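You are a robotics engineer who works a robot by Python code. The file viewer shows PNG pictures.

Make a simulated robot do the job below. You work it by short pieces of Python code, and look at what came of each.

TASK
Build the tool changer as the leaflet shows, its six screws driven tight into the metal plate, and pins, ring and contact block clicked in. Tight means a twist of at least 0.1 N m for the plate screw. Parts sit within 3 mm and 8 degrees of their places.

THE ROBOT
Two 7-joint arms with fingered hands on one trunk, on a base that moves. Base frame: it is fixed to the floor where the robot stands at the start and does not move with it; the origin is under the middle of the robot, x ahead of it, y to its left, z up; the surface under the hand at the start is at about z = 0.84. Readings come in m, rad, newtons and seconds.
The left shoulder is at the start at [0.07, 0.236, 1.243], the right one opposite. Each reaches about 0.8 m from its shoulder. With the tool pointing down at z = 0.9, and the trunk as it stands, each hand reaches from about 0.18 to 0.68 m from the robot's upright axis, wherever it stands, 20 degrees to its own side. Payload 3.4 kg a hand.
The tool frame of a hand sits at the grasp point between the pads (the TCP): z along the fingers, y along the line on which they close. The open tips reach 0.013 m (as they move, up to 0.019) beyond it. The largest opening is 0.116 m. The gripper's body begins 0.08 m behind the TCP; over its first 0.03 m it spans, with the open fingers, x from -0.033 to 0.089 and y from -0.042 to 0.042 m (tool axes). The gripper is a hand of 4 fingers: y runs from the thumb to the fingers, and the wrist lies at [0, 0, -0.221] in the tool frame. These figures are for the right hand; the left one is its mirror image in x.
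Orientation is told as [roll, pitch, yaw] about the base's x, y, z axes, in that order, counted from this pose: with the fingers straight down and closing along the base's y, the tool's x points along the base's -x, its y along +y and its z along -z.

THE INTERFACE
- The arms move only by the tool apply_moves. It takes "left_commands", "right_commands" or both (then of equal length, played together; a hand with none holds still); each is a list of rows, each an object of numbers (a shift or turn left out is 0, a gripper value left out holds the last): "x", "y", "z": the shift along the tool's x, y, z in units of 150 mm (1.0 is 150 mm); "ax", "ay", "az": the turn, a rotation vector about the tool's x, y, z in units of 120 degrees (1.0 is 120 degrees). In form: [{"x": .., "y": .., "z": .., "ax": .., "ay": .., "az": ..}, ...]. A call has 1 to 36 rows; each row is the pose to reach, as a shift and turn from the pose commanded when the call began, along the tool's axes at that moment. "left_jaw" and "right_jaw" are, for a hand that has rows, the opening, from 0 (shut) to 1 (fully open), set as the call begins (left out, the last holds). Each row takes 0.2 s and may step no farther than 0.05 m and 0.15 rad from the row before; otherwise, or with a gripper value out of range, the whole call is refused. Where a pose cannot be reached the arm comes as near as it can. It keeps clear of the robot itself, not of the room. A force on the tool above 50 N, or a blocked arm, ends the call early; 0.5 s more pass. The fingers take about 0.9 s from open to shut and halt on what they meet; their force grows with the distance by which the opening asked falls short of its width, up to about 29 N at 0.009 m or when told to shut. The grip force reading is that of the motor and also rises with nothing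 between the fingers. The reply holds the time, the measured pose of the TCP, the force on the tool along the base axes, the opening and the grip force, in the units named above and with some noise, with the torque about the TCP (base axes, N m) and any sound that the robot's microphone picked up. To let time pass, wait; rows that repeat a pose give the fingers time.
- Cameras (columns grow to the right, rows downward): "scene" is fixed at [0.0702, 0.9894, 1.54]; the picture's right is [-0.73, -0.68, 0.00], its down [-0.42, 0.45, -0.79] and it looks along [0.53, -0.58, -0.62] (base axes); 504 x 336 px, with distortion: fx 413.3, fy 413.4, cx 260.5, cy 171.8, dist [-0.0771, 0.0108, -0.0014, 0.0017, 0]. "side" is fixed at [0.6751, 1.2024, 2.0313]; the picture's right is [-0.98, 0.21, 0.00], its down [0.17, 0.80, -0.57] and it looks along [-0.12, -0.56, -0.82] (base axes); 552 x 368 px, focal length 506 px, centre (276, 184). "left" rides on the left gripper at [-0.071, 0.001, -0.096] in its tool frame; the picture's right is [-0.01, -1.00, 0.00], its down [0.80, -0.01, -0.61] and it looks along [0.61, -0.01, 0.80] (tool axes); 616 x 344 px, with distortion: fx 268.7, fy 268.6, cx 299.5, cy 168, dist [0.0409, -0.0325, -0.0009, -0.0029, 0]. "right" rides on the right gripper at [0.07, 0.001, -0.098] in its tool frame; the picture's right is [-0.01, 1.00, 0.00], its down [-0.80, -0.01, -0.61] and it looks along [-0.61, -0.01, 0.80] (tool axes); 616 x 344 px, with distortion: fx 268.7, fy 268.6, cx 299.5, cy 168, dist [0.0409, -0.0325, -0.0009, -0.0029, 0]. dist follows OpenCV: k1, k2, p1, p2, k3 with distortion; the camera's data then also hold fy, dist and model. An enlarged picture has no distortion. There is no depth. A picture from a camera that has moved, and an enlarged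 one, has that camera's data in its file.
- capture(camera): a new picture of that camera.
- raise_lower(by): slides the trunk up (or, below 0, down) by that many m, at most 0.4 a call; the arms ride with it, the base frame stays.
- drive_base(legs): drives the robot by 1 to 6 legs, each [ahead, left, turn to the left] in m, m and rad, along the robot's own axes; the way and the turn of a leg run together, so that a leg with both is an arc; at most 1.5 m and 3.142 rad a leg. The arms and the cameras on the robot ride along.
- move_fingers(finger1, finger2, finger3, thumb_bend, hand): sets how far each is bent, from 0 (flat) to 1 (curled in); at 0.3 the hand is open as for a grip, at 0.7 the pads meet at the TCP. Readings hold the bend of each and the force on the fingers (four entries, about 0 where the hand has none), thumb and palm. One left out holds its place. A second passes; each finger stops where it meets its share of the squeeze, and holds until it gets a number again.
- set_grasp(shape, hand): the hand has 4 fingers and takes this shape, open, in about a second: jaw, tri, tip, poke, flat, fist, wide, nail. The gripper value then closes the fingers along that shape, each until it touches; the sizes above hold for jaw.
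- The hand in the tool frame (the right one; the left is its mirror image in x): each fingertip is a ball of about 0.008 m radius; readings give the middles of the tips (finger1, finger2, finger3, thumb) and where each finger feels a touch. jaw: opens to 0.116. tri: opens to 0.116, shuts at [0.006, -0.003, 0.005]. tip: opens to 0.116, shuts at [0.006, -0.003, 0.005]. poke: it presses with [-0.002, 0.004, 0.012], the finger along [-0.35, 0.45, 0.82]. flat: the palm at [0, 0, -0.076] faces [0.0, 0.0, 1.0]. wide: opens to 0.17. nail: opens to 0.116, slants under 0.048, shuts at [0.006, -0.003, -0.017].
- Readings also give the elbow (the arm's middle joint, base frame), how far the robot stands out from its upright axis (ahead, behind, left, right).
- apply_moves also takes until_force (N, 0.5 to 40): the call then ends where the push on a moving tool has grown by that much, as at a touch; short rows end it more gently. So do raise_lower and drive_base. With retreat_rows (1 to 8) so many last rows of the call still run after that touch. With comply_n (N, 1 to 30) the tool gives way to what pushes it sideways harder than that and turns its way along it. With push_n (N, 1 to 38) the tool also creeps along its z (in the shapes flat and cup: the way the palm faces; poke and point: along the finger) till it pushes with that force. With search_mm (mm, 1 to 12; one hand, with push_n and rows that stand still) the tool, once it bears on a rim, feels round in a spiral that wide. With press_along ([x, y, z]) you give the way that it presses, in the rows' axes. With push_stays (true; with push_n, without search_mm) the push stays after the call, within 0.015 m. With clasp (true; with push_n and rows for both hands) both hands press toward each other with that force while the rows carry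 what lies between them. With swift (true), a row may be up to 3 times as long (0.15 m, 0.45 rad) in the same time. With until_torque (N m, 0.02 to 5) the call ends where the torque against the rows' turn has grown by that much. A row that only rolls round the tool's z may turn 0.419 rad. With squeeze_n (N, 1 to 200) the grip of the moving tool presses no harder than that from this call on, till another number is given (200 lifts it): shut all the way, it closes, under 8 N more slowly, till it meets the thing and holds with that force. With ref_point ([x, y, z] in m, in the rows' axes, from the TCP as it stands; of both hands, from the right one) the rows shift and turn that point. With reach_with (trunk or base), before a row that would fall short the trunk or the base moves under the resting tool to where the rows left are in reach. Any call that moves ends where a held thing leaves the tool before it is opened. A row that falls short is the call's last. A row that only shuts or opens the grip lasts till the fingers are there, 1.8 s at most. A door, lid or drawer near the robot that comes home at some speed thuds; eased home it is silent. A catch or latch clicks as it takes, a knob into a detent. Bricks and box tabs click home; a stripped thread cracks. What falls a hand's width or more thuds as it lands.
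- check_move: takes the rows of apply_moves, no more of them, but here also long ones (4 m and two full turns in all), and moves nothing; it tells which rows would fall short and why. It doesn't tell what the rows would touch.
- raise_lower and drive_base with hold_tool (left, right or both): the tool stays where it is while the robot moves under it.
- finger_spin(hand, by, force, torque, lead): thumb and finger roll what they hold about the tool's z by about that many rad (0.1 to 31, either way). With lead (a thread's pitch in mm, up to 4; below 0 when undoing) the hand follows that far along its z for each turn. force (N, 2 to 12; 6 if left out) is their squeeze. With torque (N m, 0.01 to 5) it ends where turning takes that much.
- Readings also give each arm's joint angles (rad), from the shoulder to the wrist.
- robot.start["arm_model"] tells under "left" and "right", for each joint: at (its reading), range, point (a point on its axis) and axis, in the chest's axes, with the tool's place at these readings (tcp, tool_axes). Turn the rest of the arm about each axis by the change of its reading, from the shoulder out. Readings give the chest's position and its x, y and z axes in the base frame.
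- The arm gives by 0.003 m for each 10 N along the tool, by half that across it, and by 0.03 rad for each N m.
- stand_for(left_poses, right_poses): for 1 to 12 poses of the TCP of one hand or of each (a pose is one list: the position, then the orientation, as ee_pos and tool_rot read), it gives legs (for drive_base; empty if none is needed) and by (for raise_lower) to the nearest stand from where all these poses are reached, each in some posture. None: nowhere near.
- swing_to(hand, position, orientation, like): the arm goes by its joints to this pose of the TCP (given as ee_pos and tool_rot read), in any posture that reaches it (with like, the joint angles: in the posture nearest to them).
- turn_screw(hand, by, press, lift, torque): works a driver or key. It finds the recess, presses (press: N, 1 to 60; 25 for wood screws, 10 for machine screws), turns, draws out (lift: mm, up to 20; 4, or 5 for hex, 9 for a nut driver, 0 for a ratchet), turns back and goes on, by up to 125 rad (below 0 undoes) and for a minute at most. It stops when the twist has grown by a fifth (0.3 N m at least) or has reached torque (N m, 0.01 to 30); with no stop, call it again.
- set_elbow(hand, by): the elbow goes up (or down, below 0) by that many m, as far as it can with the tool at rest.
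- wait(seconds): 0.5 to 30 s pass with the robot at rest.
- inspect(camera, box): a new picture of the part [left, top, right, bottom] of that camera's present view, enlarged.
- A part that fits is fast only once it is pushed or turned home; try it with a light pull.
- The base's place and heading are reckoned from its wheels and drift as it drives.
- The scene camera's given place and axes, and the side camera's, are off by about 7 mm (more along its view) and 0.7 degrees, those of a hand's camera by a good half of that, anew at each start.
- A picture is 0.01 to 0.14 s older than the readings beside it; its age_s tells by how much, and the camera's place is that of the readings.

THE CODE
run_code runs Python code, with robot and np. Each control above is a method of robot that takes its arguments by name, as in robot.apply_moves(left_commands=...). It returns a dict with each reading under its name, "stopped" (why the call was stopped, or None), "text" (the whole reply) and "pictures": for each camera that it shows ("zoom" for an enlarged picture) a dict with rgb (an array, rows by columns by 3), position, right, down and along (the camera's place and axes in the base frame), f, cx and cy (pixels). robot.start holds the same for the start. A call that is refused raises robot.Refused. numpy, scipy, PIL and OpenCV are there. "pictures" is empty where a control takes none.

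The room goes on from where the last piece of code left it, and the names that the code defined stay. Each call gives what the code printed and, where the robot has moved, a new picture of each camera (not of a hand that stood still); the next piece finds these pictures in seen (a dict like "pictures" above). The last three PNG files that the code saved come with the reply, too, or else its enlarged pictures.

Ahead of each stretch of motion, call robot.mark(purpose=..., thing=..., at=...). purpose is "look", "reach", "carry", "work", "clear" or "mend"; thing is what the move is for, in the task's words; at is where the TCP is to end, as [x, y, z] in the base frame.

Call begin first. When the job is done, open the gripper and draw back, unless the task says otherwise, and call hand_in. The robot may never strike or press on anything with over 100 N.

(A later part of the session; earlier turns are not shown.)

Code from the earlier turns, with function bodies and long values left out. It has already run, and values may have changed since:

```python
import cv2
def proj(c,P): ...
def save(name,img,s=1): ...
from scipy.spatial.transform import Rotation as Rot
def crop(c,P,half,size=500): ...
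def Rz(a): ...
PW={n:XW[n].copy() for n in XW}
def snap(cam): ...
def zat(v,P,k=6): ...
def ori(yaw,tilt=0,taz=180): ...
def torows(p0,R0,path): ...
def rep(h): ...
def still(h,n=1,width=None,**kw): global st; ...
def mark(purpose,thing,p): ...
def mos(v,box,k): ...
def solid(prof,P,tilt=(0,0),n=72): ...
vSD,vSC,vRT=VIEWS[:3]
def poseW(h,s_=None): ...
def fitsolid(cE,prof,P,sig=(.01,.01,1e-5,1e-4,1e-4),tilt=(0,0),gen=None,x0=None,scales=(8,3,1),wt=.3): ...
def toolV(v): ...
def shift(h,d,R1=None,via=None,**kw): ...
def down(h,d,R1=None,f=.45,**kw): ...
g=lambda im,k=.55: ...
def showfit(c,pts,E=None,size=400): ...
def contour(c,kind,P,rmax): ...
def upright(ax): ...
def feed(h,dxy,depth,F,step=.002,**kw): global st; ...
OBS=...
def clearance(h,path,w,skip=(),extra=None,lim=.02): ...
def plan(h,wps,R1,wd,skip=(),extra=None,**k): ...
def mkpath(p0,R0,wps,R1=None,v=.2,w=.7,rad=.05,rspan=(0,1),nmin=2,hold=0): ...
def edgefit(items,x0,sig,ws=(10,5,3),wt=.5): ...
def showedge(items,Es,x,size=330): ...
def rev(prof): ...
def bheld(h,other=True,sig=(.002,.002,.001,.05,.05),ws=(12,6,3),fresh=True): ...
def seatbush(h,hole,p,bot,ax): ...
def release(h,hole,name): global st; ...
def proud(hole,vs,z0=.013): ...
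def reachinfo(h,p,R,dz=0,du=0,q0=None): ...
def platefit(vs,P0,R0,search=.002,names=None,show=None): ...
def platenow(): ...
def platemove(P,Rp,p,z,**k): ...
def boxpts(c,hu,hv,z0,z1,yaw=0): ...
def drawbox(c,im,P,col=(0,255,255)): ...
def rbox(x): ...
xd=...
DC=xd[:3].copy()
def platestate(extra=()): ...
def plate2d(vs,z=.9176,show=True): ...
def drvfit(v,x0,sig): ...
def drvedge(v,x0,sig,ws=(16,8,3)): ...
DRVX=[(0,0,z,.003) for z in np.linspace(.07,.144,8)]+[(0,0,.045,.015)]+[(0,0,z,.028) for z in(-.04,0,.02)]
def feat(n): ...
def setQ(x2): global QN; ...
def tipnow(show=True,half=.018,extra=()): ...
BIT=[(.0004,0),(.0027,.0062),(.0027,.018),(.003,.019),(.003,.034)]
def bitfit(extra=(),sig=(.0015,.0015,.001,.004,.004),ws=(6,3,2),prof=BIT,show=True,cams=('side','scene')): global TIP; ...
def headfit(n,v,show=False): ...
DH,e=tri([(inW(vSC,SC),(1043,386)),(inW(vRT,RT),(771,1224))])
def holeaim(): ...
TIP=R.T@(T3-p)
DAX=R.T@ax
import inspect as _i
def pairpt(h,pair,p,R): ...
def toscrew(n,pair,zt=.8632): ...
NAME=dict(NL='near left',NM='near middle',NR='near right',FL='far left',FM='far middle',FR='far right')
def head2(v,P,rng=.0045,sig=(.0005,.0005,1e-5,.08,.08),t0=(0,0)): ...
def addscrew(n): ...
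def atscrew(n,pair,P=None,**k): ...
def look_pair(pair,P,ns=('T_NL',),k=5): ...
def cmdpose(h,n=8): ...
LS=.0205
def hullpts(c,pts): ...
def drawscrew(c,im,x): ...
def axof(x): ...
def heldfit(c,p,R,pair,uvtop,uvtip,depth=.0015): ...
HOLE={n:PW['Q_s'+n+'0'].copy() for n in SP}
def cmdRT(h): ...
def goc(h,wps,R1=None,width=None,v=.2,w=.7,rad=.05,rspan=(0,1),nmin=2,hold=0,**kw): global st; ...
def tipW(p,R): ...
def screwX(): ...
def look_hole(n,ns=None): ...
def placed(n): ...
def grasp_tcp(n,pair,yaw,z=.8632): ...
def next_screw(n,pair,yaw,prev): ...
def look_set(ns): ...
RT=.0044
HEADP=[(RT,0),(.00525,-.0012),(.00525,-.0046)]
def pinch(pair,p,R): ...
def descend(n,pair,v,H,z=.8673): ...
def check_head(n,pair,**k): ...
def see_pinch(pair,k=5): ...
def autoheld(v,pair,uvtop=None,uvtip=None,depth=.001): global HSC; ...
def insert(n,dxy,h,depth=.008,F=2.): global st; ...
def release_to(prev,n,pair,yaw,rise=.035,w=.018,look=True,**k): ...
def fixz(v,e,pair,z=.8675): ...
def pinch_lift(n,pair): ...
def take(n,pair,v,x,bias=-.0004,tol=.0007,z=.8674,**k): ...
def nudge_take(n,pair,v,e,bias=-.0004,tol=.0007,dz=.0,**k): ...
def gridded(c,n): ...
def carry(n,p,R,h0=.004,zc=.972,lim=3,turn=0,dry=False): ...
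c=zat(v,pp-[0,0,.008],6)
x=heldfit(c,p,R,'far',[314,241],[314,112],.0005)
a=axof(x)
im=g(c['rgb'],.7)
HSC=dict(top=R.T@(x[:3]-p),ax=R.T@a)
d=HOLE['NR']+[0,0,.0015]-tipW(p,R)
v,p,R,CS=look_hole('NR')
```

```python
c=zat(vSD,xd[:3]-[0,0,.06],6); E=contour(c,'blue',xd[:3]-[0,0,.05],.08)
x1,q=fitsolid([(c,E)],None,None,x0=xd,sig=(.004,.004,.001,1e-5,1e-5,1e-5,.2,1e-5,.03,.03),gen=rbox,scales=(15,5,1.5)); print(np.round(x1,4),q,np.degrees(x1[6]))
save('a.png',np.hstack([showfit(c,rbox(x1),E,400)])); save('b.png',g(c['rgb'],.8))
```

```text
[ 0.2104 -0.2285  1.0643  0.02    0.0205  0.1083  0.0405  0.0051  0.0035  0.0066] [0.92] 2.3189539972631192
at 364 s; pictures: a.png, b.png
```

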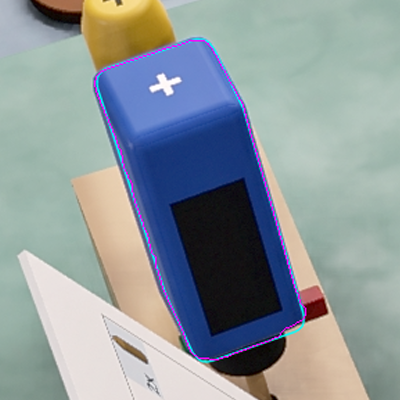

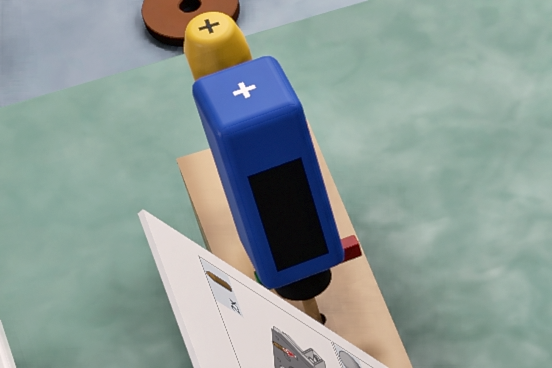

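```python
placed('NR'); xd=x1.copy(); PW['blue']=xd[:3].copy(); YD=-45+np.degrees(xd[6])
p,R=poseW('right'); R1=ori(YD); tg=np.r_[xd[:2],1.108]
wps=[p+[0,0,.045],[.03,-.16,1.06],[.14,-.21,1.115],tg]
cl=clearance('right',[(p,R)]+mkpath(p,R,wps,R1,rad=.05,rspan=(.1,.8)),.018,('fixture','stray','plate'),lim=.025)
assert all(x[0]>2 or (k_=='pNR' and x[1]<.05) for k_,x in cl.items()),cl
mark('clear','screw near right',wps[0]); still('right',1,width=.018)
mark('reach','blue electric driver',tg); goc('right',wps,R1,rad=.05,rspan=(.1,.8),v=.22)
vl=look_set(['NR','NM','NL','FR','FM','FL'][:6])
```

```text
clearance {'rod': (19.0, 0.0, -35), 'bNR': (5.0, 0.0, 4), 'boss': (16.7, 0.0, -18), 'socket': (22.1, 0.0, 4), 'pNM': (19.5, 0.0, -6), 'pNR': (0.3, 0.0, 4)}
right t 364.9 W [-60.9 -48.  934.1] rpy [  1.16   3.34 -25.24] F [-0.2  1.  -0.3] T [0. 0. 0.] w 0.0196 ff [0.0, 0.1, 0.0, 0.0, 0.0, 0.0] stop None
   tips [[19.2, 16.8, 4.2], [-19.6, 17.2, 4.5], [-18.5, -16.4, 4.9], [19.2, -17.1, 3.6]] q [0.66, 0.695, -1.435, 1.932, 0.812, -1.368, 0.108] elbow [-0.17 -0.33  1.23] chest z 1.4081
   > left_mean force: [0.09, -0.1, -0.03]
   > right_mean force: [-0.92, 0.51, 0.09]
   > right joints allow a turn about the tool's z of: [3.84, -3.491]
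   > stops so far: 1, the hardest at 62 N
right t 368.4 W [ 209.1 -229.2 1106.9] rpy [ -0.1   -0.01 -42.59] F [ 0.1  0.4 -0.1] T [ 0.04 -0.01  0.04] w 0.0197 ff [0.0, 0.0, 0.0, 0.0, 0.0, 0.0] stop None
   tips [[19.2, 16.8, 4.2], [-19.6, 17.2, 4.5], [-18.5, -16.4, 4.9], [19.2, -17.1, 3.6]] q [1.194, 0.628, -1.141, 1.105, 1.208, -1.607, -0.438] elbow [-0.09 -0.32  1.33] chest z 1.4061
   > right joints allow a turn about the tool's z of: [3.491, -2.443]
   > stops so far: 1, the hardest at 62 N
   aim [ 210.4 -228.5 1108. ]
  seen left 0 [ -31.56  203.96 1032.23] [-0.13 -0.4  85.32] d [0. 0. 0. 0. 0. 0.]
at 368 s; pictures: scene, right, side, b.png
```

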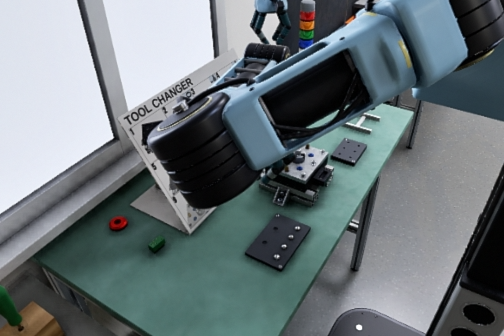

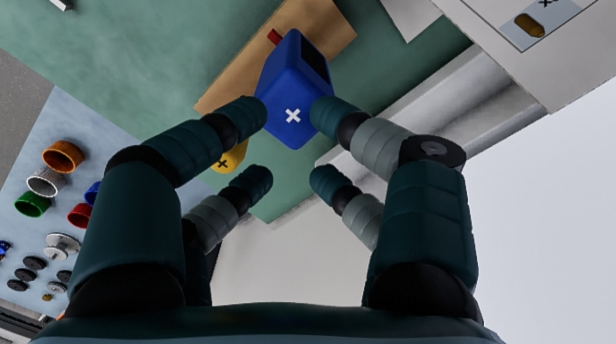

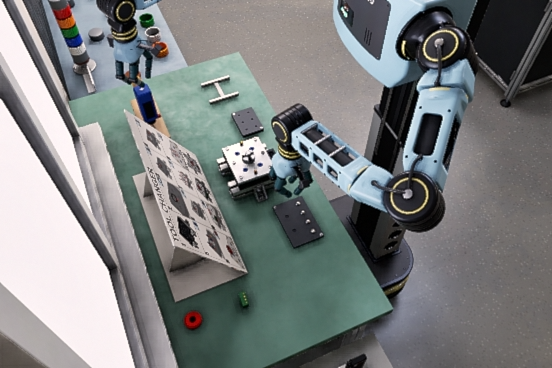

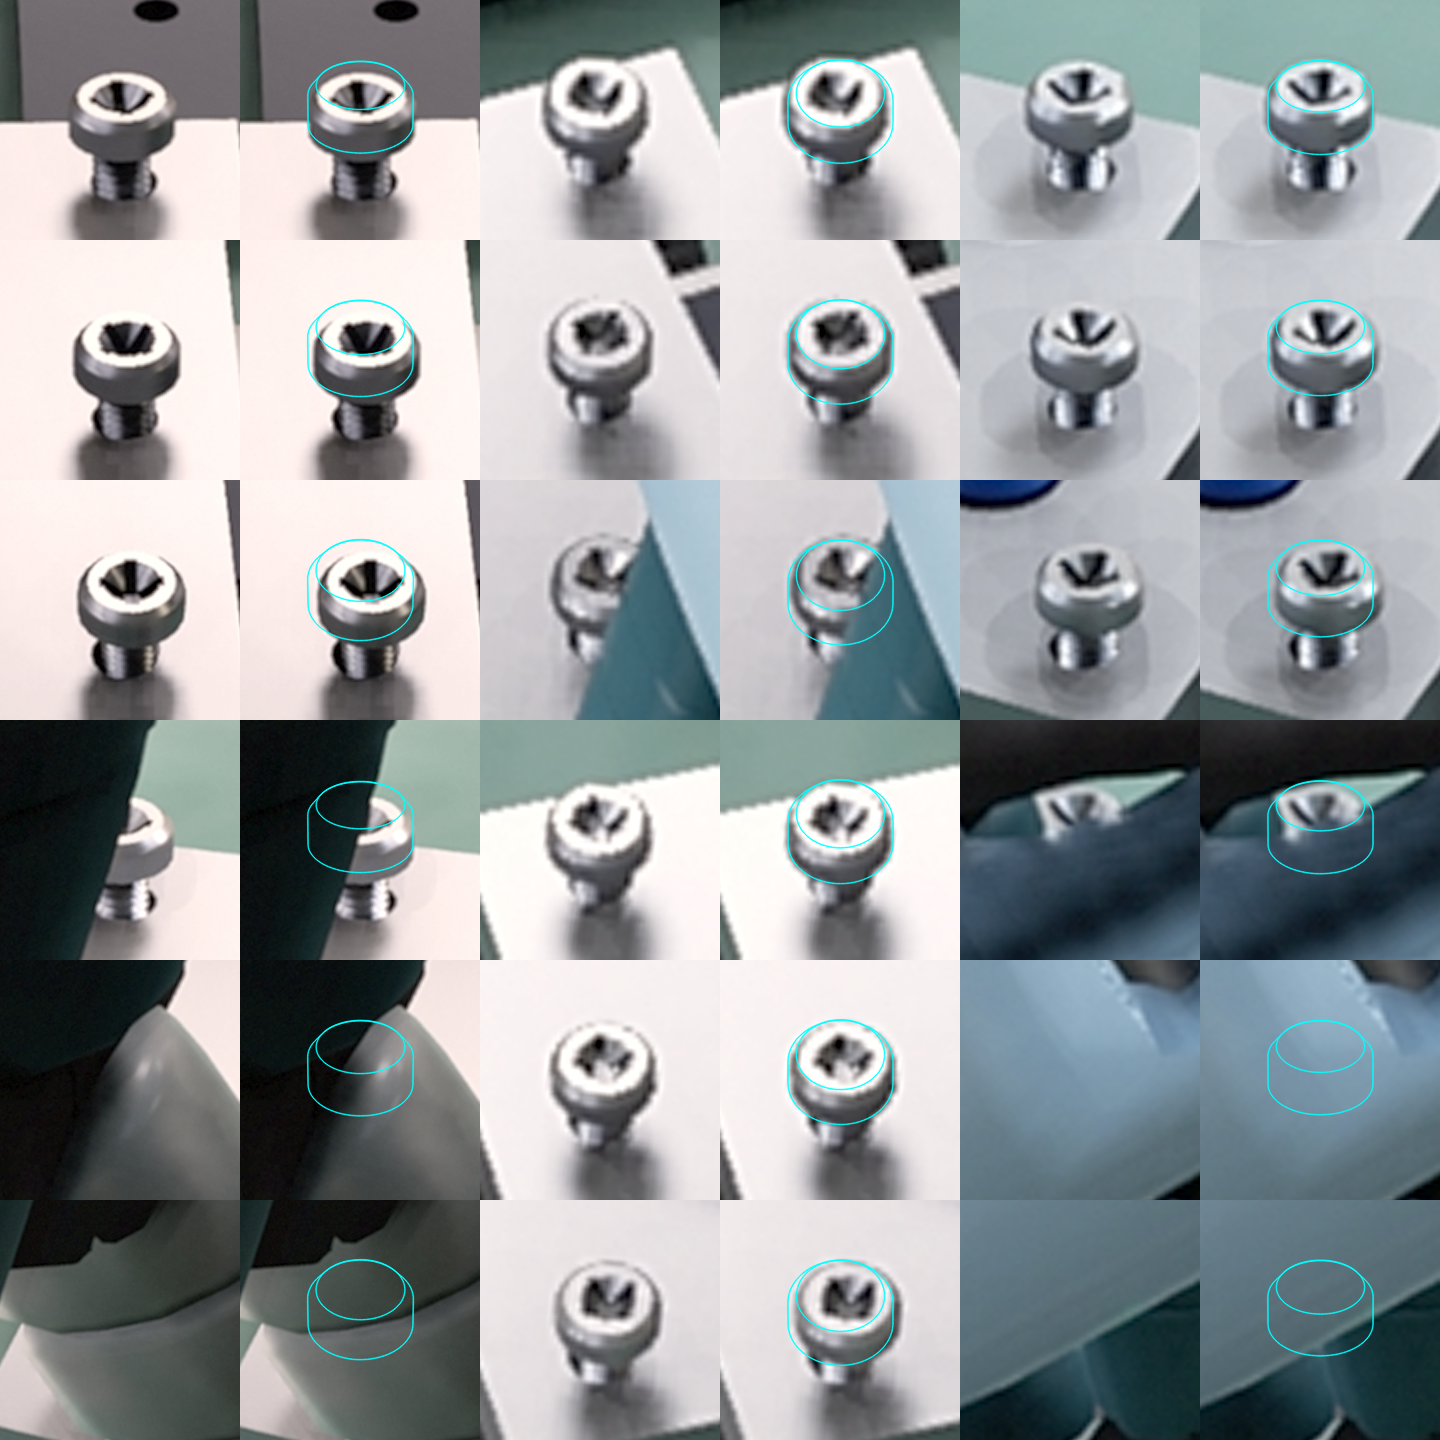

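```python
v=snap('right'); p,R=toolV(v)
c=zat(v,xd[:3]-[0,0,.03],2.2); E=contour(c,'blue',xd[:3]-[0,0,.04],.08); c2=zat(vSD,xd[:3]-[0,0,.06],6); E2=contour(c2,'blue',xd[:3]-[0,0,.05],.08)
x1,q=fitsolid([(c,E)],None,None,x0=xd,sig=(.004,.004,.0005,1e-5,1e-5,1e-5,.1,1e-5,.01,.01),gen=rbox,scales=(15,5,1.5)); print(np.round(x1,4),q,np.degrees(x1[6]))
print('top in tool',np.round(R.T@(x1[:3]-p)*1000,1))
save('a.png',showfit(c,rbox(x1),E,420))
c3=zat(v,xd[:3],6); im=g(c3['rgb'],.8); cv2.drawMarker(im,tuple(np.round(proj(c3,x1[:3])).astype(int).tolist()),(255,0,255),cv2.MARKER_CROSS,15,1); save('b.png',im)
```

```text
[ 0.2099 -0.2286  1.0645  0.02    0.0205  0.1083  0.0737  0.0051 -0.0009  0.0069] [0.52] 4.221208193025893
top in tool [-0.1  1.1 42.4]
at 368 s; pictures: a.png, b.png
```

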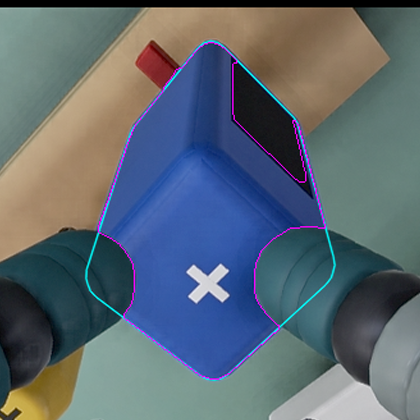

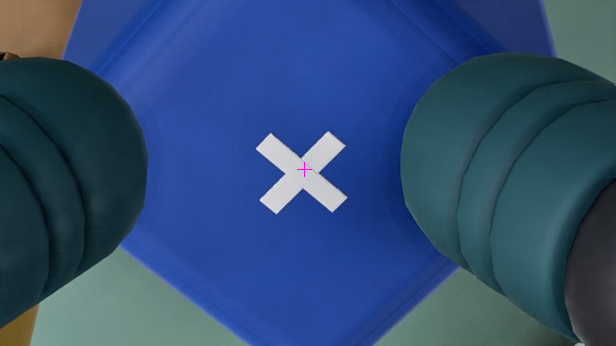

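```python
xd=x1.copy(); YD=-40.8; R1=ori(YD); tg=np.array([.2095,-.2287,.9945]); d=tg-p
mark('reach','blue electric driver',tg+[0,0,-.006]); down('right',d,R1,width=.046,v=.13,f=.22,rspan=(0,.3))
v=snap('right'); p,R=toolV(v)
x0=xd.copy(); x1,q=drvedge(v,x0,(.002,.002,.0005,1e-5,1e-5,1e-5,.05,1e-5,.008,.008)); print(np.round(x1,4),q,np.degrees(x1[6]))
a=Rot.from_rotvec([x1[8],x1[9],0]).as_matrix()[:,2]; print('grip level in tool',np.round(R.T@(x1[:3]-a*.078-p)*1000,1),'top',np.round(R.T@(x1[:3]-p)*1000,1))
```

```text
right t 370.2 W [ 210.6 -227.4  996.1] rpy [  0.16   0.15 -40.98] F [ 0.2 -1.2 -0.7] T [ 0.02 -0.   -0.02] w 0.0464 ff [0.0, 0.0, 0.0, 0.0, 0.0, 0.0] stop None
   tips [[19.1, 30.9, 3.9], [-18.6, 31.0, 4.0], [-18.9, -30.4, 3.9], [18.9, -31.0, 4.9]] q [1.051, 0.503, -1.166, 0.857, 1.141, -1.372, -0.565] elbow [-0.09 -0.29  1.29] chest z 1.4061
   > right joints allow a turn about the tool's z of: [3.665, -2.443]
   > stops so far: 1, the hardest at 62 N
[ 0.2092 -0.2272  1.0641  0.02    0.0205  0.1083  0.0687  0.0051 -0.0136 -0.0062] [76] 3.937657805294457
grip level in tool [ 0.1 -1.3 10. ] top [  1.4  -0.6 -68. ]
at 370 s; pictures: scene, right, side, a.png
```

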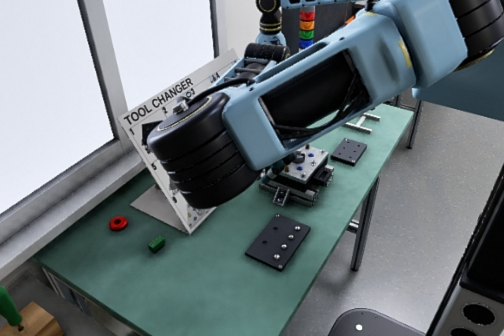

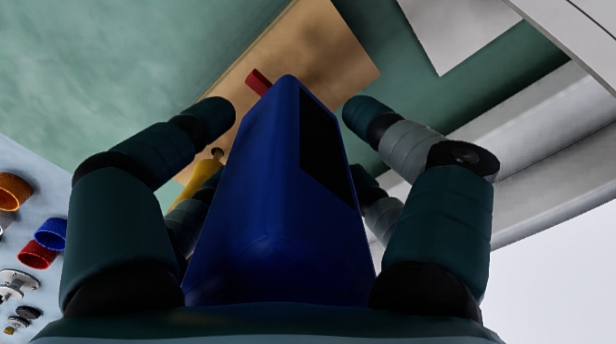

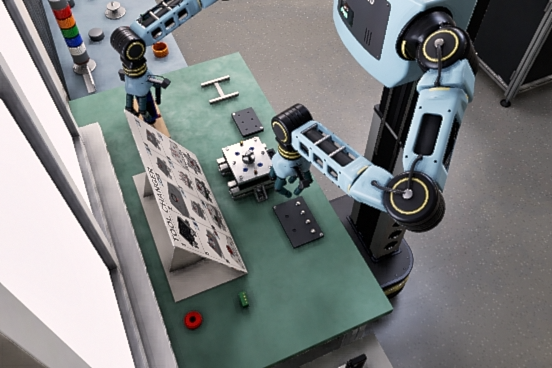

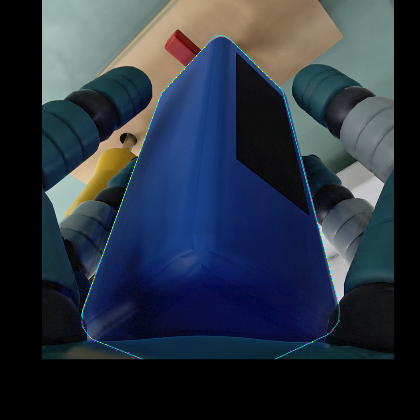

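```python
d=R@np.array([.0005,-.001,0]); feed('right',d[:2],.014,3.,step=.0025)
```

```text
right t 372.2 W [ 210.7 -227.5  985.8] rpy [  0.12   0.03 -41.01] F [-0.6 -0.7  1. ] T [-0.04  0.01  0.03] w 0.0464 ff [0.2, 0.0, 0.0, 0.1, 0.0, 1.2] stop stopped in row 7 (right hand): the force on the tool changed by as much as was asked; the commanded pose now lies on the row's line, as far along as the tool got
   tips [[19.1, 30.9, 3.9], [-18.6, 31.0, 4.0], [-18.9, -30.4, 3.9], [18.9, -31.0, 4.9]] q [1.042, 0.48, -1.166, 0.815, 1.134, -1.349, -0.583] elbow [-0.09 -0.28  1.29] chest z 1.406
   > right_touch: [[0.0114, 0.0211, -0.0755], -, -, -]
   > right joints allow a turn about the tool's z of: [3.665, -2.443]
   > stops so far: 1, the hardest at 62 N
   > stopped in row 7 (right hand): the force on the tool changed by as much as was asked; the commanded pose now lies on the row's line, as far along as the tool got
at 372 s; pictures: scene, right, side
```

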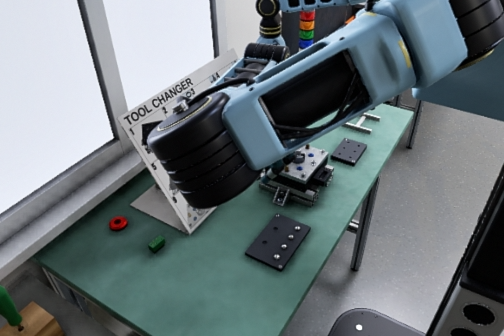

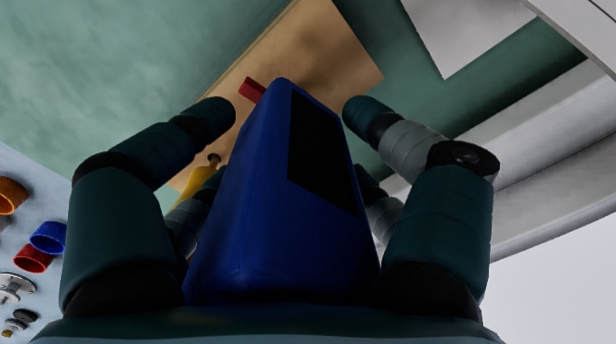

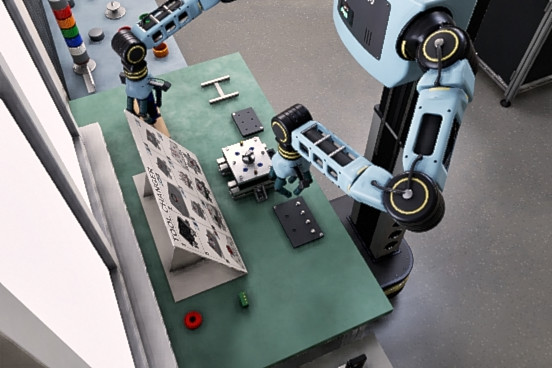

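```python
v=snap('right'); p,R=toolV(v); best=None
for dy in(-.2,.2):
    x0=xd.copy(); x0[6]+=dy; x0[:2]=p[:2]; x1,q=drvedge(v,x0,(.002,.002,.0005,1e-5,1e-5,1e-5,.15,1e-5,.01,.01)); print(np.round(x1,4),q,np.degrees(x1[6]))
    if best is None or q[0]>best[1][0]: best=(x1,q)
x1,q=drvedge(v,best[0],(.002,.002,.0005,1e-5,1e-5,1e-5,.1,1e-5,.01,.01),ws=(6,3))
a=Rot.from_rotvec([x1[8],x1[9],0]).as_matrix()[:,2]; print(np.degrees(x1[6]),q,'grip level in tool',np.round(R.T@(x1[:3]-a*.082-p)*1000,1),'top',np.round(R.T@(x1[:3]-p)*1000,1))
```

```text
[ 0.2101 -0.2294  1.0643  0.02    0.0205  0.1083  0.1009  0.0051  0.0126 -0.0006] [50] 5.783285818923451
[ 0.2098 -0.226   1.0647  0.02    0.0205  0.1083  0.2088  0.0051 -0.0099  0.0148] [42] 11.965934754443413
5.658675105177465 [44] grip level in tool [-0.1 -1.   3.6] top [ -0.6  -1.6 -78.4]
at 372 s; pictures: a.png
```

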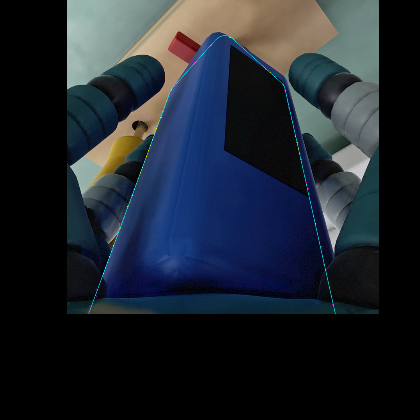

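```python
c=mos(v,[150,40,420,320],3); res_=[]
for dy in np.radians([-24,-18,-12,-6,6,12,18,24]):
    x0=xd.copy(); x0[6]+=dy; x0[:2]=p[:2]+[-.0005,-.0005]; x1,Es,q=edgefit([(c,rbox)],x0,(.002,.002,.0005,1e-5,1e-5,1e-5,.08,1e-5,.01,.01),(16,8,3)); res_.append((q[0],x1,Es)); print(round(np.degrees(dy)),round(np.degrees(x1[6]),1),q)
q,x1,Es=max(res_,key=lambda r:r[0]); showedge([(c,rbox)],Es,x1,500)
a=Rot.from_rotvec([x1[8],x1[9],0]).as_matrix()[:,2]; print(np.degrees(x1[6]),q,'grip level in tool',np.round(R.T@(x1[:3]-a*.082-p)*1000,1),'top',np.round(R.T@(x1[:3]-p)*1000,1))
```

```text
-24 -18.7 [34]
-18 -12.5 [34]
-12 12.0 [59]
-6 5.4 [58]
6 10.8 [70]
12 11.9 [42]
18 15.4 [47]
24 35.9 [43]
10.830878442015884 70 grip level in tool [ 3.6 -0.4  3.5] top [  4.2  -0.4 -78.5]
at 372 s; pictures: a.png
```

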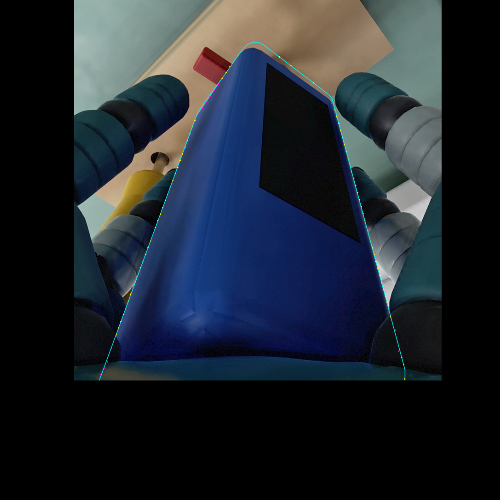

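```python
p,R=poseW('right'); mark('reach','blue electric driver',p+[0,0,.001])
path=[(p+[0,0,.0013],R),(p+[0,0,.0013],Rz(4)@R),(p+[0,0,.0013],Rz(10)@R),(p+[0,0,.0013],Rz(14)@R)]
st=robot.apply_moves(right_commands=torows(p,R,path)); rep('right')
```

```text
right t 373.4 W [ 211.2 -227.5  986.7] rpy [  0.04   0.14 -27.09] F [-0.7 -0.   0.5] T [-0.   -0.06 -0.02] w 0.0464 ff [0.1, 0.1, 0.0, 0.1, 0.0, 0.3] stop None
   tips [[19.1, 30.9, 3.9], [-18.6, 31.0, 4.0], [-18.9, -30.4, 3.9], [18.9, -31.0, 4.9]] q [1.049, 0.476, -1.175, 0.803, 1.143, -1.349, -0.831] elbow [-0.08 -0.28  1.29] chest z 1.406
   > right joints allow a turn about the tool's z of: [4.014, -2.094]
   > stops so far: 1, the hardest at 62 N
at 373 s; pictures: scene, right, side
```

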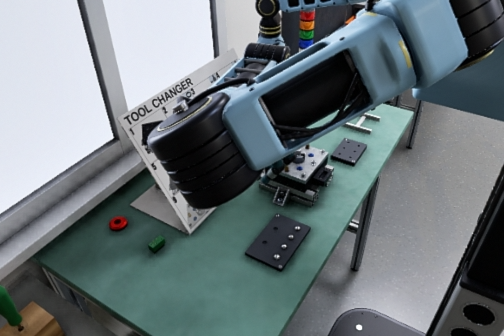

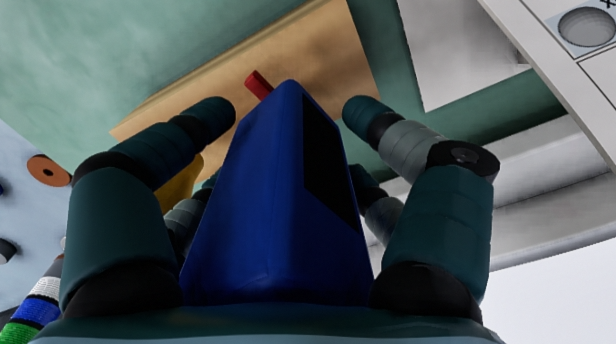

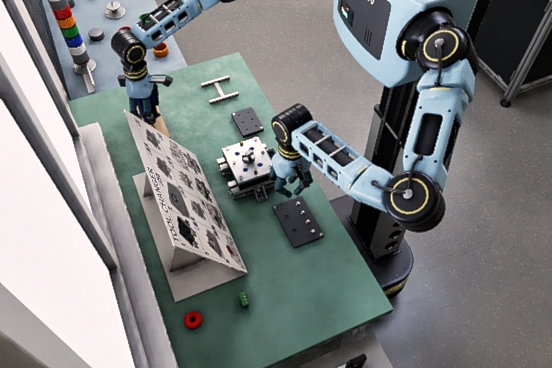

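```python
st=robot.apply_moves(right_commands=[dict(x=0.)]*4,right_jaw=0.,squeeze_n=200); rep('right')
```

```text
right t 376.4 W [ 210.5 -227.6  986.3] rpy [  0.08   0.12 -27.04] F [-0.1 -0.1  0.1] T [-0.01 -0.05 -0.03] w 0.0248 ff [26.2, 24.5, 24.8, 0.0, 23.1, 2.0] stop None
   tips [[19.0, 17.9, 4.3], [-19.3, 16.9, 3.6], [-19.2, -17.1, 3.4], [18.4, -18.3, 3.1]] q [1.045, 0.482, -1.175, 0.813, 1.143, -1.349, -0.826] elbow [-0.08 -0.28  1.29] chest z 1.406
   > left_mean force: [0.11, -0.03, -0.1]
   > right_mean force: [-0.03, -0.19, 0.18]
   > right_touch: [[0.016, 0.0148, 0.0043], [-0.0144, 0.0148, 0.0043], [-0.0165, -0.0144, 0.0037], [0.0165, -0.0155, 0.0034]]
   > right joints allow a turn about the tool's z of: [4.014, -2.094]
   > stops so far: 1, the hardest at 62 N
at 376 s; pictures: scene, right, side
```

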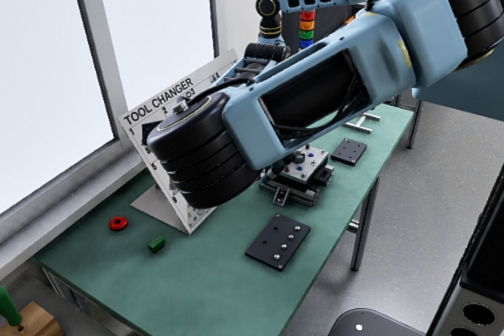

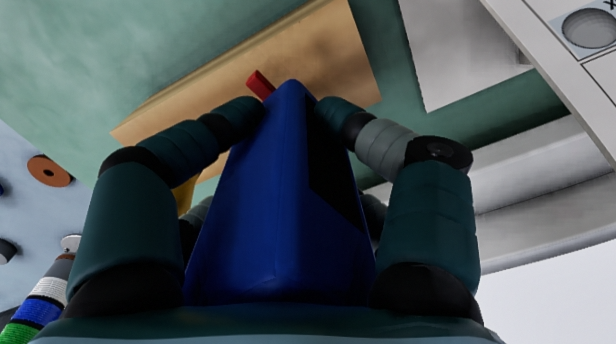

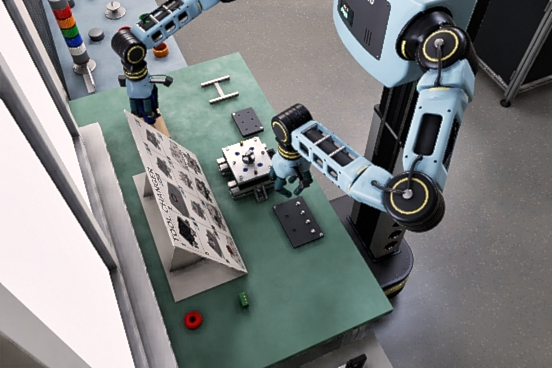

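```python
OBS.pop('blue'); TIP=np.array([0,0,.1413]); DAX=np.array([0,0,-1.])
DRVX=[(0,0,z,.003) for z in np.linspace(.07,.139,8)]+[(0,0,.045,.015),(0,0,-.04,.028),(0,0,0,.028),(0,0,.015,.028)]
p,R=poseW('right'); R1=ori(-27); ZH=.9278
tg=np.r_[PW['B_sNL'][:2],ZH+.007+.1413]
wps=[p+[0,0,.118],[tg[0]+.012,tg[1]-.013,1.108],tg]
plan('right',wps,R1,.02,extra=np.array(DRVX),rad=.04,skip=())
```

```text
clearance {'table': (3.5, 0.0, 139), 'fixture': (16.5, 1.0, 139), 'rod': (18.0, 0.77, 139), 'block': (-37.7, 0.1, 139), 'yellow': (7.9, 0.0, -35), 'plate': (16.5, 1.0, 139), 'pNL': (5.1, 1.0, 139)}
   15 rows every row is in reach
at 376 s; pictures: scene, side
```

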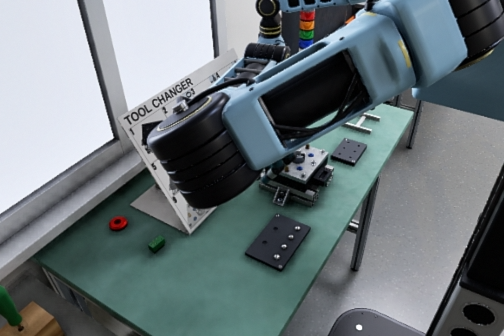

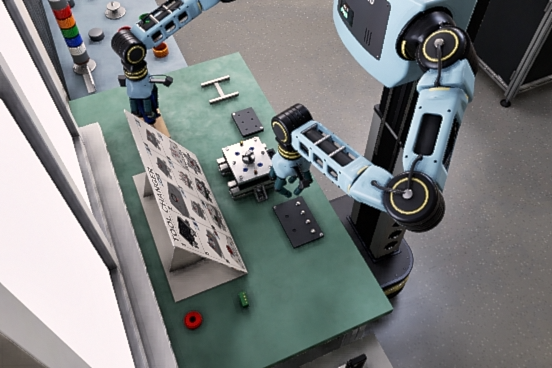

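```python
pc,Rc=cmdRT('right'); wps[0]=pc+[0,0,.12]; print(pc)
mark('carry','blue electric driver to screw near left',tg); goc('right',wps,R1,rad=.04,v=.17)
```

```text
[ 0.2095 -0.2279  0.9878]
right t 381.2 W [ -40.5   54.6 1075.2] rpy [ -0.21   0.12 -27.17] F [ 1.  -0.8 -3.9] T [0.04 0.02 0.01] w 0.0241 ff [31.1, 29.8, 29.5, 0.0, 28.5, 1.9] stop None
   tips [[19.0, 17.9, 4.3], [-19.6, 17.4, 3.0], [-19.2, -17.1, 3.4], [18.5, -17.4, 2.8]] q [0.991, 0.346, -1.405, 1.976, 1.051, -1.737, 0.431] elbow [-0.08 -0.24  1.26] chest z 1.4045
   > right_touch: [[0.0167, 0.0154, 0.0039], [-0.0146, 0.0141, 0.0022], [-0.0165, -0.0144, 0.0039], [0.0154, -0.0142, 0.0027]]
   > right joints allow a turn about the tool's z of: [2.793, -3.491]
   > stops so far: 1, the hardest at 62 N
   aim [ -43.    53.9 1076.1]
at 381 s; pictures: scene, right, side
```

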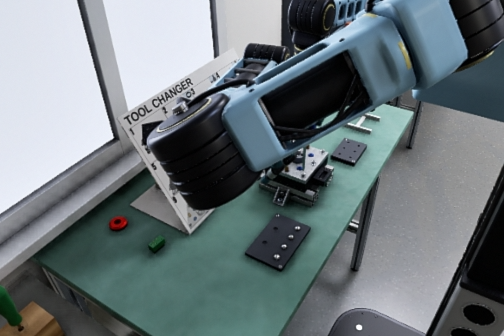

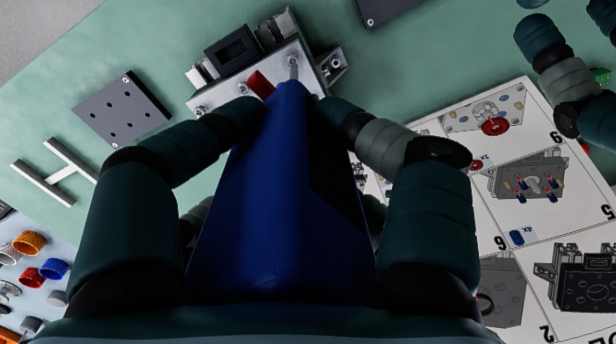

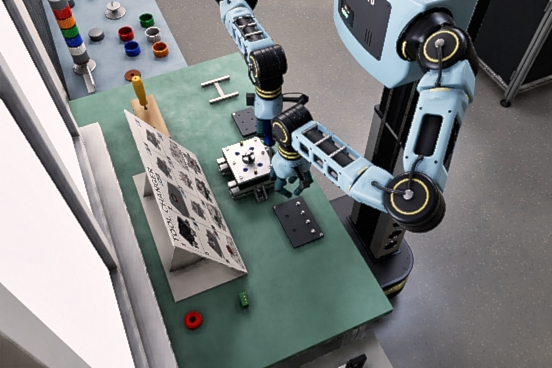

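```python
VL=snap('left')
def bitviews(n,H=None,half=.016,size=360):
    H=np.r_[PW['B_s'+n][:2],ZH] if H is None else H; v=snap('right'); out=[]
    for u in (v,VL,vSD,vSC):
        c=zat(u,H+[0,0,.006],6)
        if c is not None: out.append(crop(c,H+[0,0,.006],half,size))
    return v,H,out
v,H,CS=bitviews('NL'); p,R=toolV(v); t=p+R@TIP; print(np.round(t*1000,1))
ims=[]
for c in CS:
    im=g(c['rgb'],.7); im2=im.copy()
    for pr,x in(([(RT,0)],np.r_[H,0,0]),(HEADP,np.r_[H,0,0]),(BIT,np.r_[t,0,0])): cv2.polylines(im2,[np.round(hullpts(c,rev(pr)(x))*16).astype(np.int32)],True,(0,255,255),1,cv2.LINE_AA,4)
    ims.append(np.vstack([im,im2]))
save('a.png',np.hstack(ims))
```

```text
[-41.   54.3 933.9]
at 381 s; pictures: a.png
```

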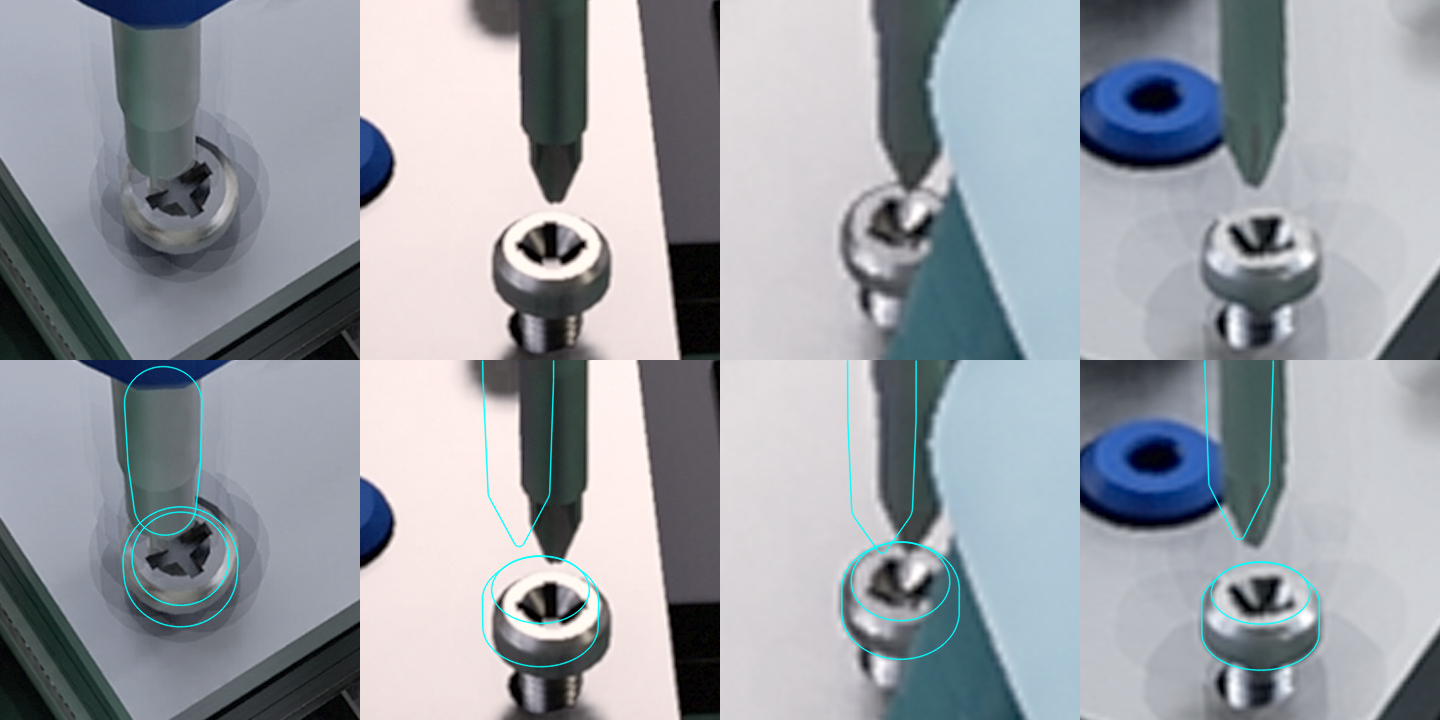

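```python
SHAFT=[(.003,.0090),(.003,.045)]; CONE=[(.0005,0),(.0023,.0047),(.0023,.009)]
def alignhead(c,H,rng=.002):
    """shift the crop's centre so that the head model sits on the seen head; returns the score"""
    best=None; f=lambda pr:(lambda x:solid(pr,H+c['right']*x[0]+c['down']*x[1]))
    items=[(c,f(HEADP)),(c,f([(RT,0)]))]
    for a in np.arange(-rng,rng+1e-9,.001):
        for b in np.arange(-rng,rng+1e-9,.001):
            x,Es,q=edgefit(items,[a,b],(.001,.001),(5,2))
            if best is None or sum(q)>best[0]: best=(sum(q),x)
    d=proj(c,H+c['right']*best[1][0]+c['down']*best[1][1])-proj(c,H); c['cx']+=d[0]; c['cy']+=d[1]; return best[0],np.round(best[1]*1000,1).tolist()
def bitaim(n,use=(0,1,2,3),H=None,rng=(.001,.001,0,0)):
    v,H,CS=bitviews(n,H); p,R=toolV(v); t=p+R@TIP; ax=R@DAX; CS=[CS[i] for i in use]
    for i,c in zip(use,CS):
        if rng[i]: print('  view',i,alignhead(c,H,rng[i]+.001))
    items=[(c,rev(SHAFT)) for c in CS]+[(c,rev(CONE)) for i,c in zip(use,CS) if i]; best=None
    for d in([0,0,0],[.0015,0,0],[-.0015,0,0],[0,.0015,0],[0,-.0015,0]):
        x,Es,q=edgefit(items,np.r_[t+d,-ax[1],ax[0]],(.002,.002,.001,.006,.006),(12,5,2))
        if best is None or sum(q)>sum(best[2]): best=(x,Es,q)
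    x,Es,q=best; ims=[]
    for c in CS:
        im=g(c['rgb'],.7)
        for pr,y in(([(RT,0)],np.r_[H,0,0]),(HEADP,np.r_[H,0,0]),(SHAFT,x),(CONE,x)): cv2.polylines(im,[np.round(hullpts(c,rev(pr)(y))*16).astype(np.int32)],True,(0,255,255),1,cv2.LINE_AA,4)
        ims.append(im)
    save('a.png',np.hstack(ims)); print('  tip-head',np.round((x[:3]-H)*1000,2),'lean',np.round(np.degrees([x[4],-x[3]]),2),q,'in tool',np.round(R.T@(x[:3]-p)*1000,1)); return x[:3]-H,x,p,R
e,x,p,R=bitaim('NL')
```

```text
view 0 (134, [-0.1, -1.2])
  view 1 (220, [1.0, 1.5])
  tip-head [0.19 1.66 6.1 ] lean [0.38 0.71] [49, 16, 30, 28, 52, 64, 55] in tool [  2.1   0.4 141.3]
at 381 s; pictures: a.png
```

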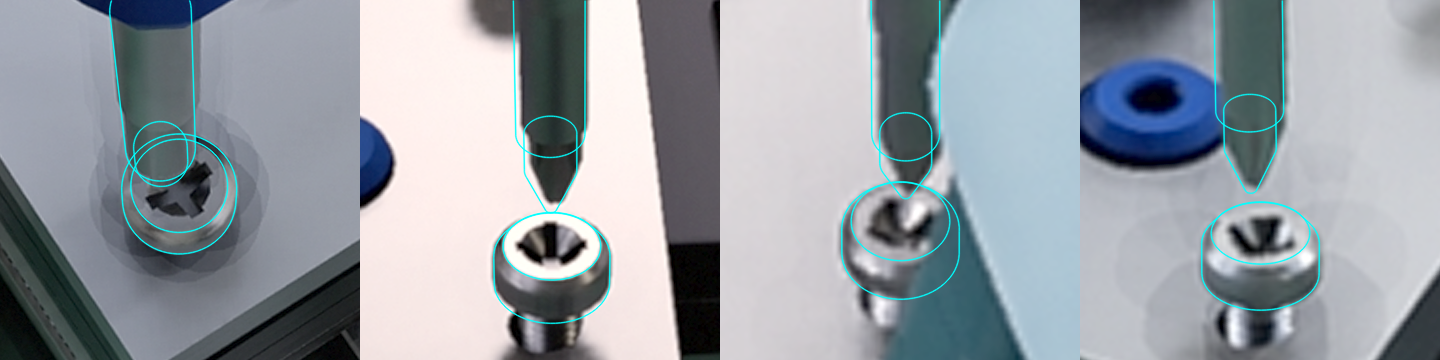

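```python
SHAFT=[(.003,.0095),(.003,.024)]; UPPER=[(.00345,.025),(.00345,.045)]; CONE=[(.0005,0),(.0023,.0049),(.0023,.0095)]
def bitaim(n,use=(0,1,2,3),H=None,rng=(.001,.001,0,0),zs=(0,)):
    v,H,CS=bitviews(n,H); p,R=toolV(v); t=p+R@TIP; ax=R@DAX; CS=[CS[i] for i in use]
    for i,c in zip(use,CS):
        if rng[i]: print('  view',i,alignhead(c,H,rng[i]+.001))
    items=[(c,rev(SHAFT)) for c in CS]+[(c,rev(CONE if i else UPPER)) for i,c in zip(use,CS)]; best=None
    for dz in zs:
      for d in([0,0,dz],[.001,0,dz],[-.001,0,dz],[0,.001,dz],[0,-.001,dz]):
        x,Es,q=edgefit(items,np.r_[t+d,-ax[1],ax[0]],(.002,.002,.001,.004,.004),(10,5,2))
        if best is None or sum(q)>sum(best[2]): best=(x,Es,q)
    x,Es,q=best; ims=[]
    for i,c in zip(use,CS):
        im=g(c['rgb'],.7)
        for pr,y in(([(RT,0)],np.r_[H,0,0]),(HEADP,np.r_[H,0,0]),(SHAFT,x),(CONE if i else UPPER,x)): cv2.polylines(im,[np.round(hullpts(c,rev(pr)(y))*16).astype(np.int32)],True,(0,255,255),1,cv2.LINE_AA,4)
        ims.append(im)
    save('a.png',np.hstack(ims)); print('  tip-head',np.round((x[:3]-H)*1000,2),'lean',np.round(np.degrees([x[4],-x[3]]),2),q,'in tool',np.round(R.T@(x[:3]-p)*1000,1)); return x[:3]-H,x,p,R
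TIP=np.array([.0021,.0002,.1405]); DAX=-TIP*[1,1,0]/.14+[0,0,-1]
e,x,p,R=bitaim('NL',zs=(0,.0007))
```

```text
view 0 (133, [-0.2, -1.2])
  view 1 (214, [1.0, 1.5])
  tip-head [-0.23  1.91  7.35] lean [ 0.98 -0.49] [65, 31, 38, 29, 39, 83, 91, 29] in tool [  2.6   0.4 140. ]
at 381 s; pictures: a.png
```

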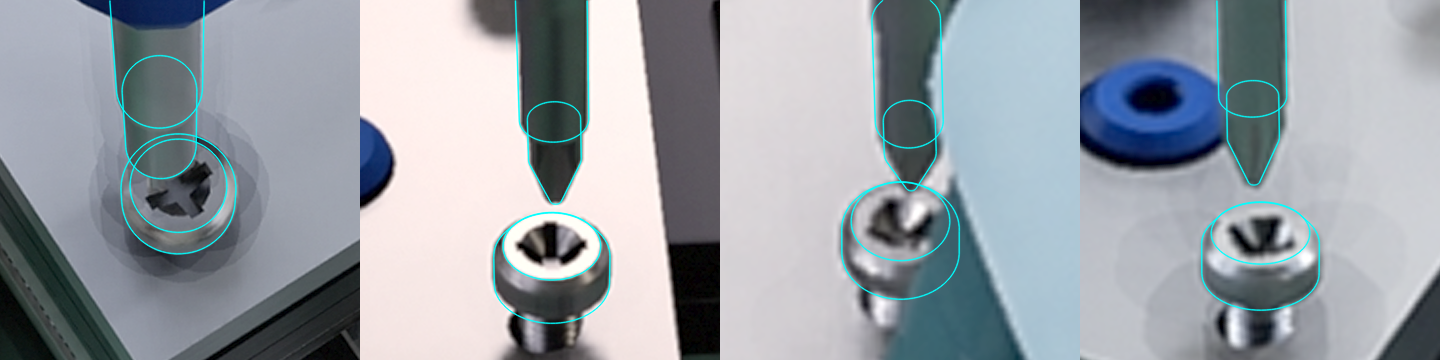

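```python
def setbit(n,e,x,p,R,h=.004,gain=1):
    global TIP,DAX
    ax=axof(x); Q=Rot.from_rotvec(Rot.from_matrix(upright(ax)).as_rotvec()*gain).as_matrix(); arm=R@TIP
    d=np.r_[-e[:2],h-e[2]]+arm-Q@arm; print('  shift',np.round(d*1000,1)); mark('reach','bit onto screw '+NAME[n],p+d)
    _,Rm=poseW('right'); shift('right',d,Q@Rm,v=.02,nmin=2)
TIP=R.T@(x[:3]-p); DAX=np.array([-.0165,-.002,-1.]); print(R.T@axof(x))
setbit('NL',e,x,p,R); e,x,p,R=bitaim('NL')
```

```text
[-0.017  -0.0036 -0.9998]
  shift [-2.2 -0.7 -3.3]
right t 382.2 W [ -44.2   54.7 1072.3] rpy [ -0.52  -0.9  -27.25] F [ 0.4 -0.5 -2.9] T [ 0.01 -0.02  0.  ] w 0.0246 ff [31.1, 30.1, 30.3, 0.1, 29.7, 1.9] stop None
   tips [[19.0, 17.9, 4.3], [-19.6, 17.4, 3.0], [-19.2, -17.1, 3.4], [18.5, -17.4, 2.8]] q [0.988, 0.344, -1.421, 1.988, 1.028, -1.742, 0.447] elbow [-0.08 -0.24  1.26] chest z 1.4045
   > right_touch: [[0.0165, 0.0156, 0.0035], [-0.0155, 0.0138, 0.0032], [-0.0158, -0.0138, 0.0046], [0.0153, -0.0137, 0.0035]]
   > right joints allow a turn about the tool's z of: [2.793, -3.491]
   > stops so far: 1, the hardest at 62 N
  view 0 (134, [-0.2, -0.1])
  view 1 (201, [1.0, 1.5])
  tip-head [-1.11 -0.4   4.13] lean [0.   0.62] [36, 16, 37, 40, 64, 31, 92, 42] in tool [  1.6   0.3 140.4]
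at 382 s; pictures: scene, right, side, a.png
```

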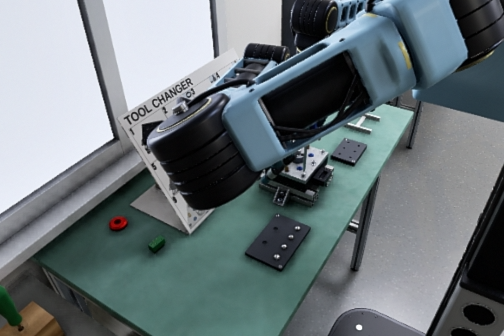

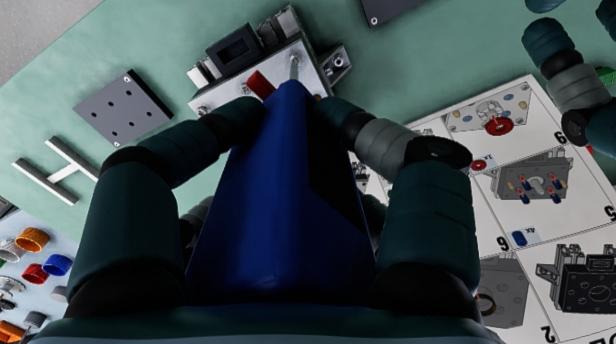

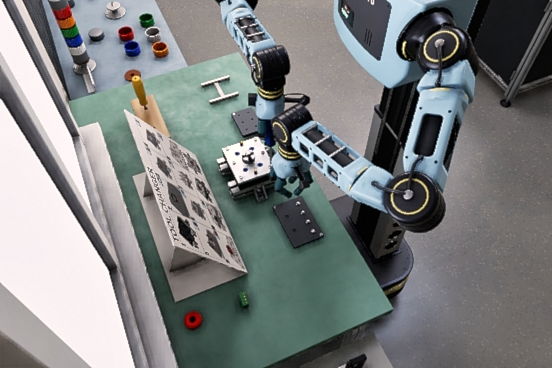

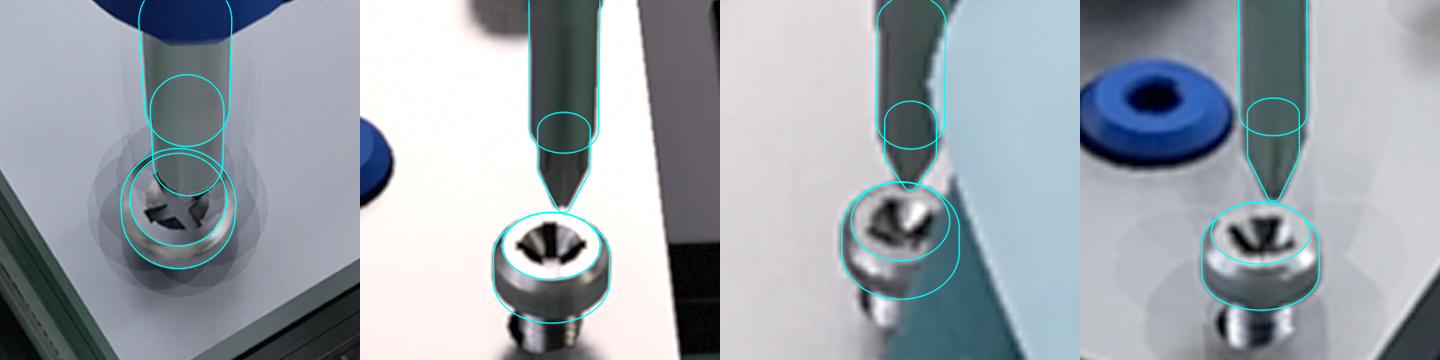

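```python
TIP=np.array([.0021,.0003,.1402])
d=np.r_[-e[:2]*.9,0]; mark('reach','bit onto screw near left',p+d); shift('right',d,None,v=.02,nmin=2); e,x,p,R=bitaim('NL')
```

```text
right t 383.2 W [ -42.5   55.2 1071.9] rpy [ -0.44  -0.99 -27.17] F [ 0.3  0.5 -2.9] T [-0.01  0.   -0.03] w 0.0246 ff [32.1, 30.1, 31.0, 0.0, 30.0, 2.1] stop None
   tips [[18.8, 17.6, 3.0], [-19.6, 17.4, 3.0], [-19.2, -17.1, 3.4], [18.5, -17.4, 2.8]] q [0.99, 0.342, -1.419, 1.981, 1.028, -1.74, 0.442] elbow [-0.08 -0.24  1.26] chest z 1.4045
   > right_touch: [[0.0165, 0.0147, 0.0029], [-0.0148, 0.014, 0.0028], [-0.016, -0.0139, 0.0037], [0.0156, -0.0141, 0.0033]]
   > right joints allow a turn about the tool's z of: [2.793, -3.491]
   > stops so far: 1, the hardest at 62 N
  view 0 (131, [-1.0, 0.3])
  view 1 (191, [1.0, 1.5])
  tip-head [ 0.85 -0.68  3.49] lean [-0.11  0.47] [43, 9, 60, 42, 57, 37, 71, 65] in tool [  1.2  -0.5 140.7]
at 383 s; pictures: scene, side, a.png
```

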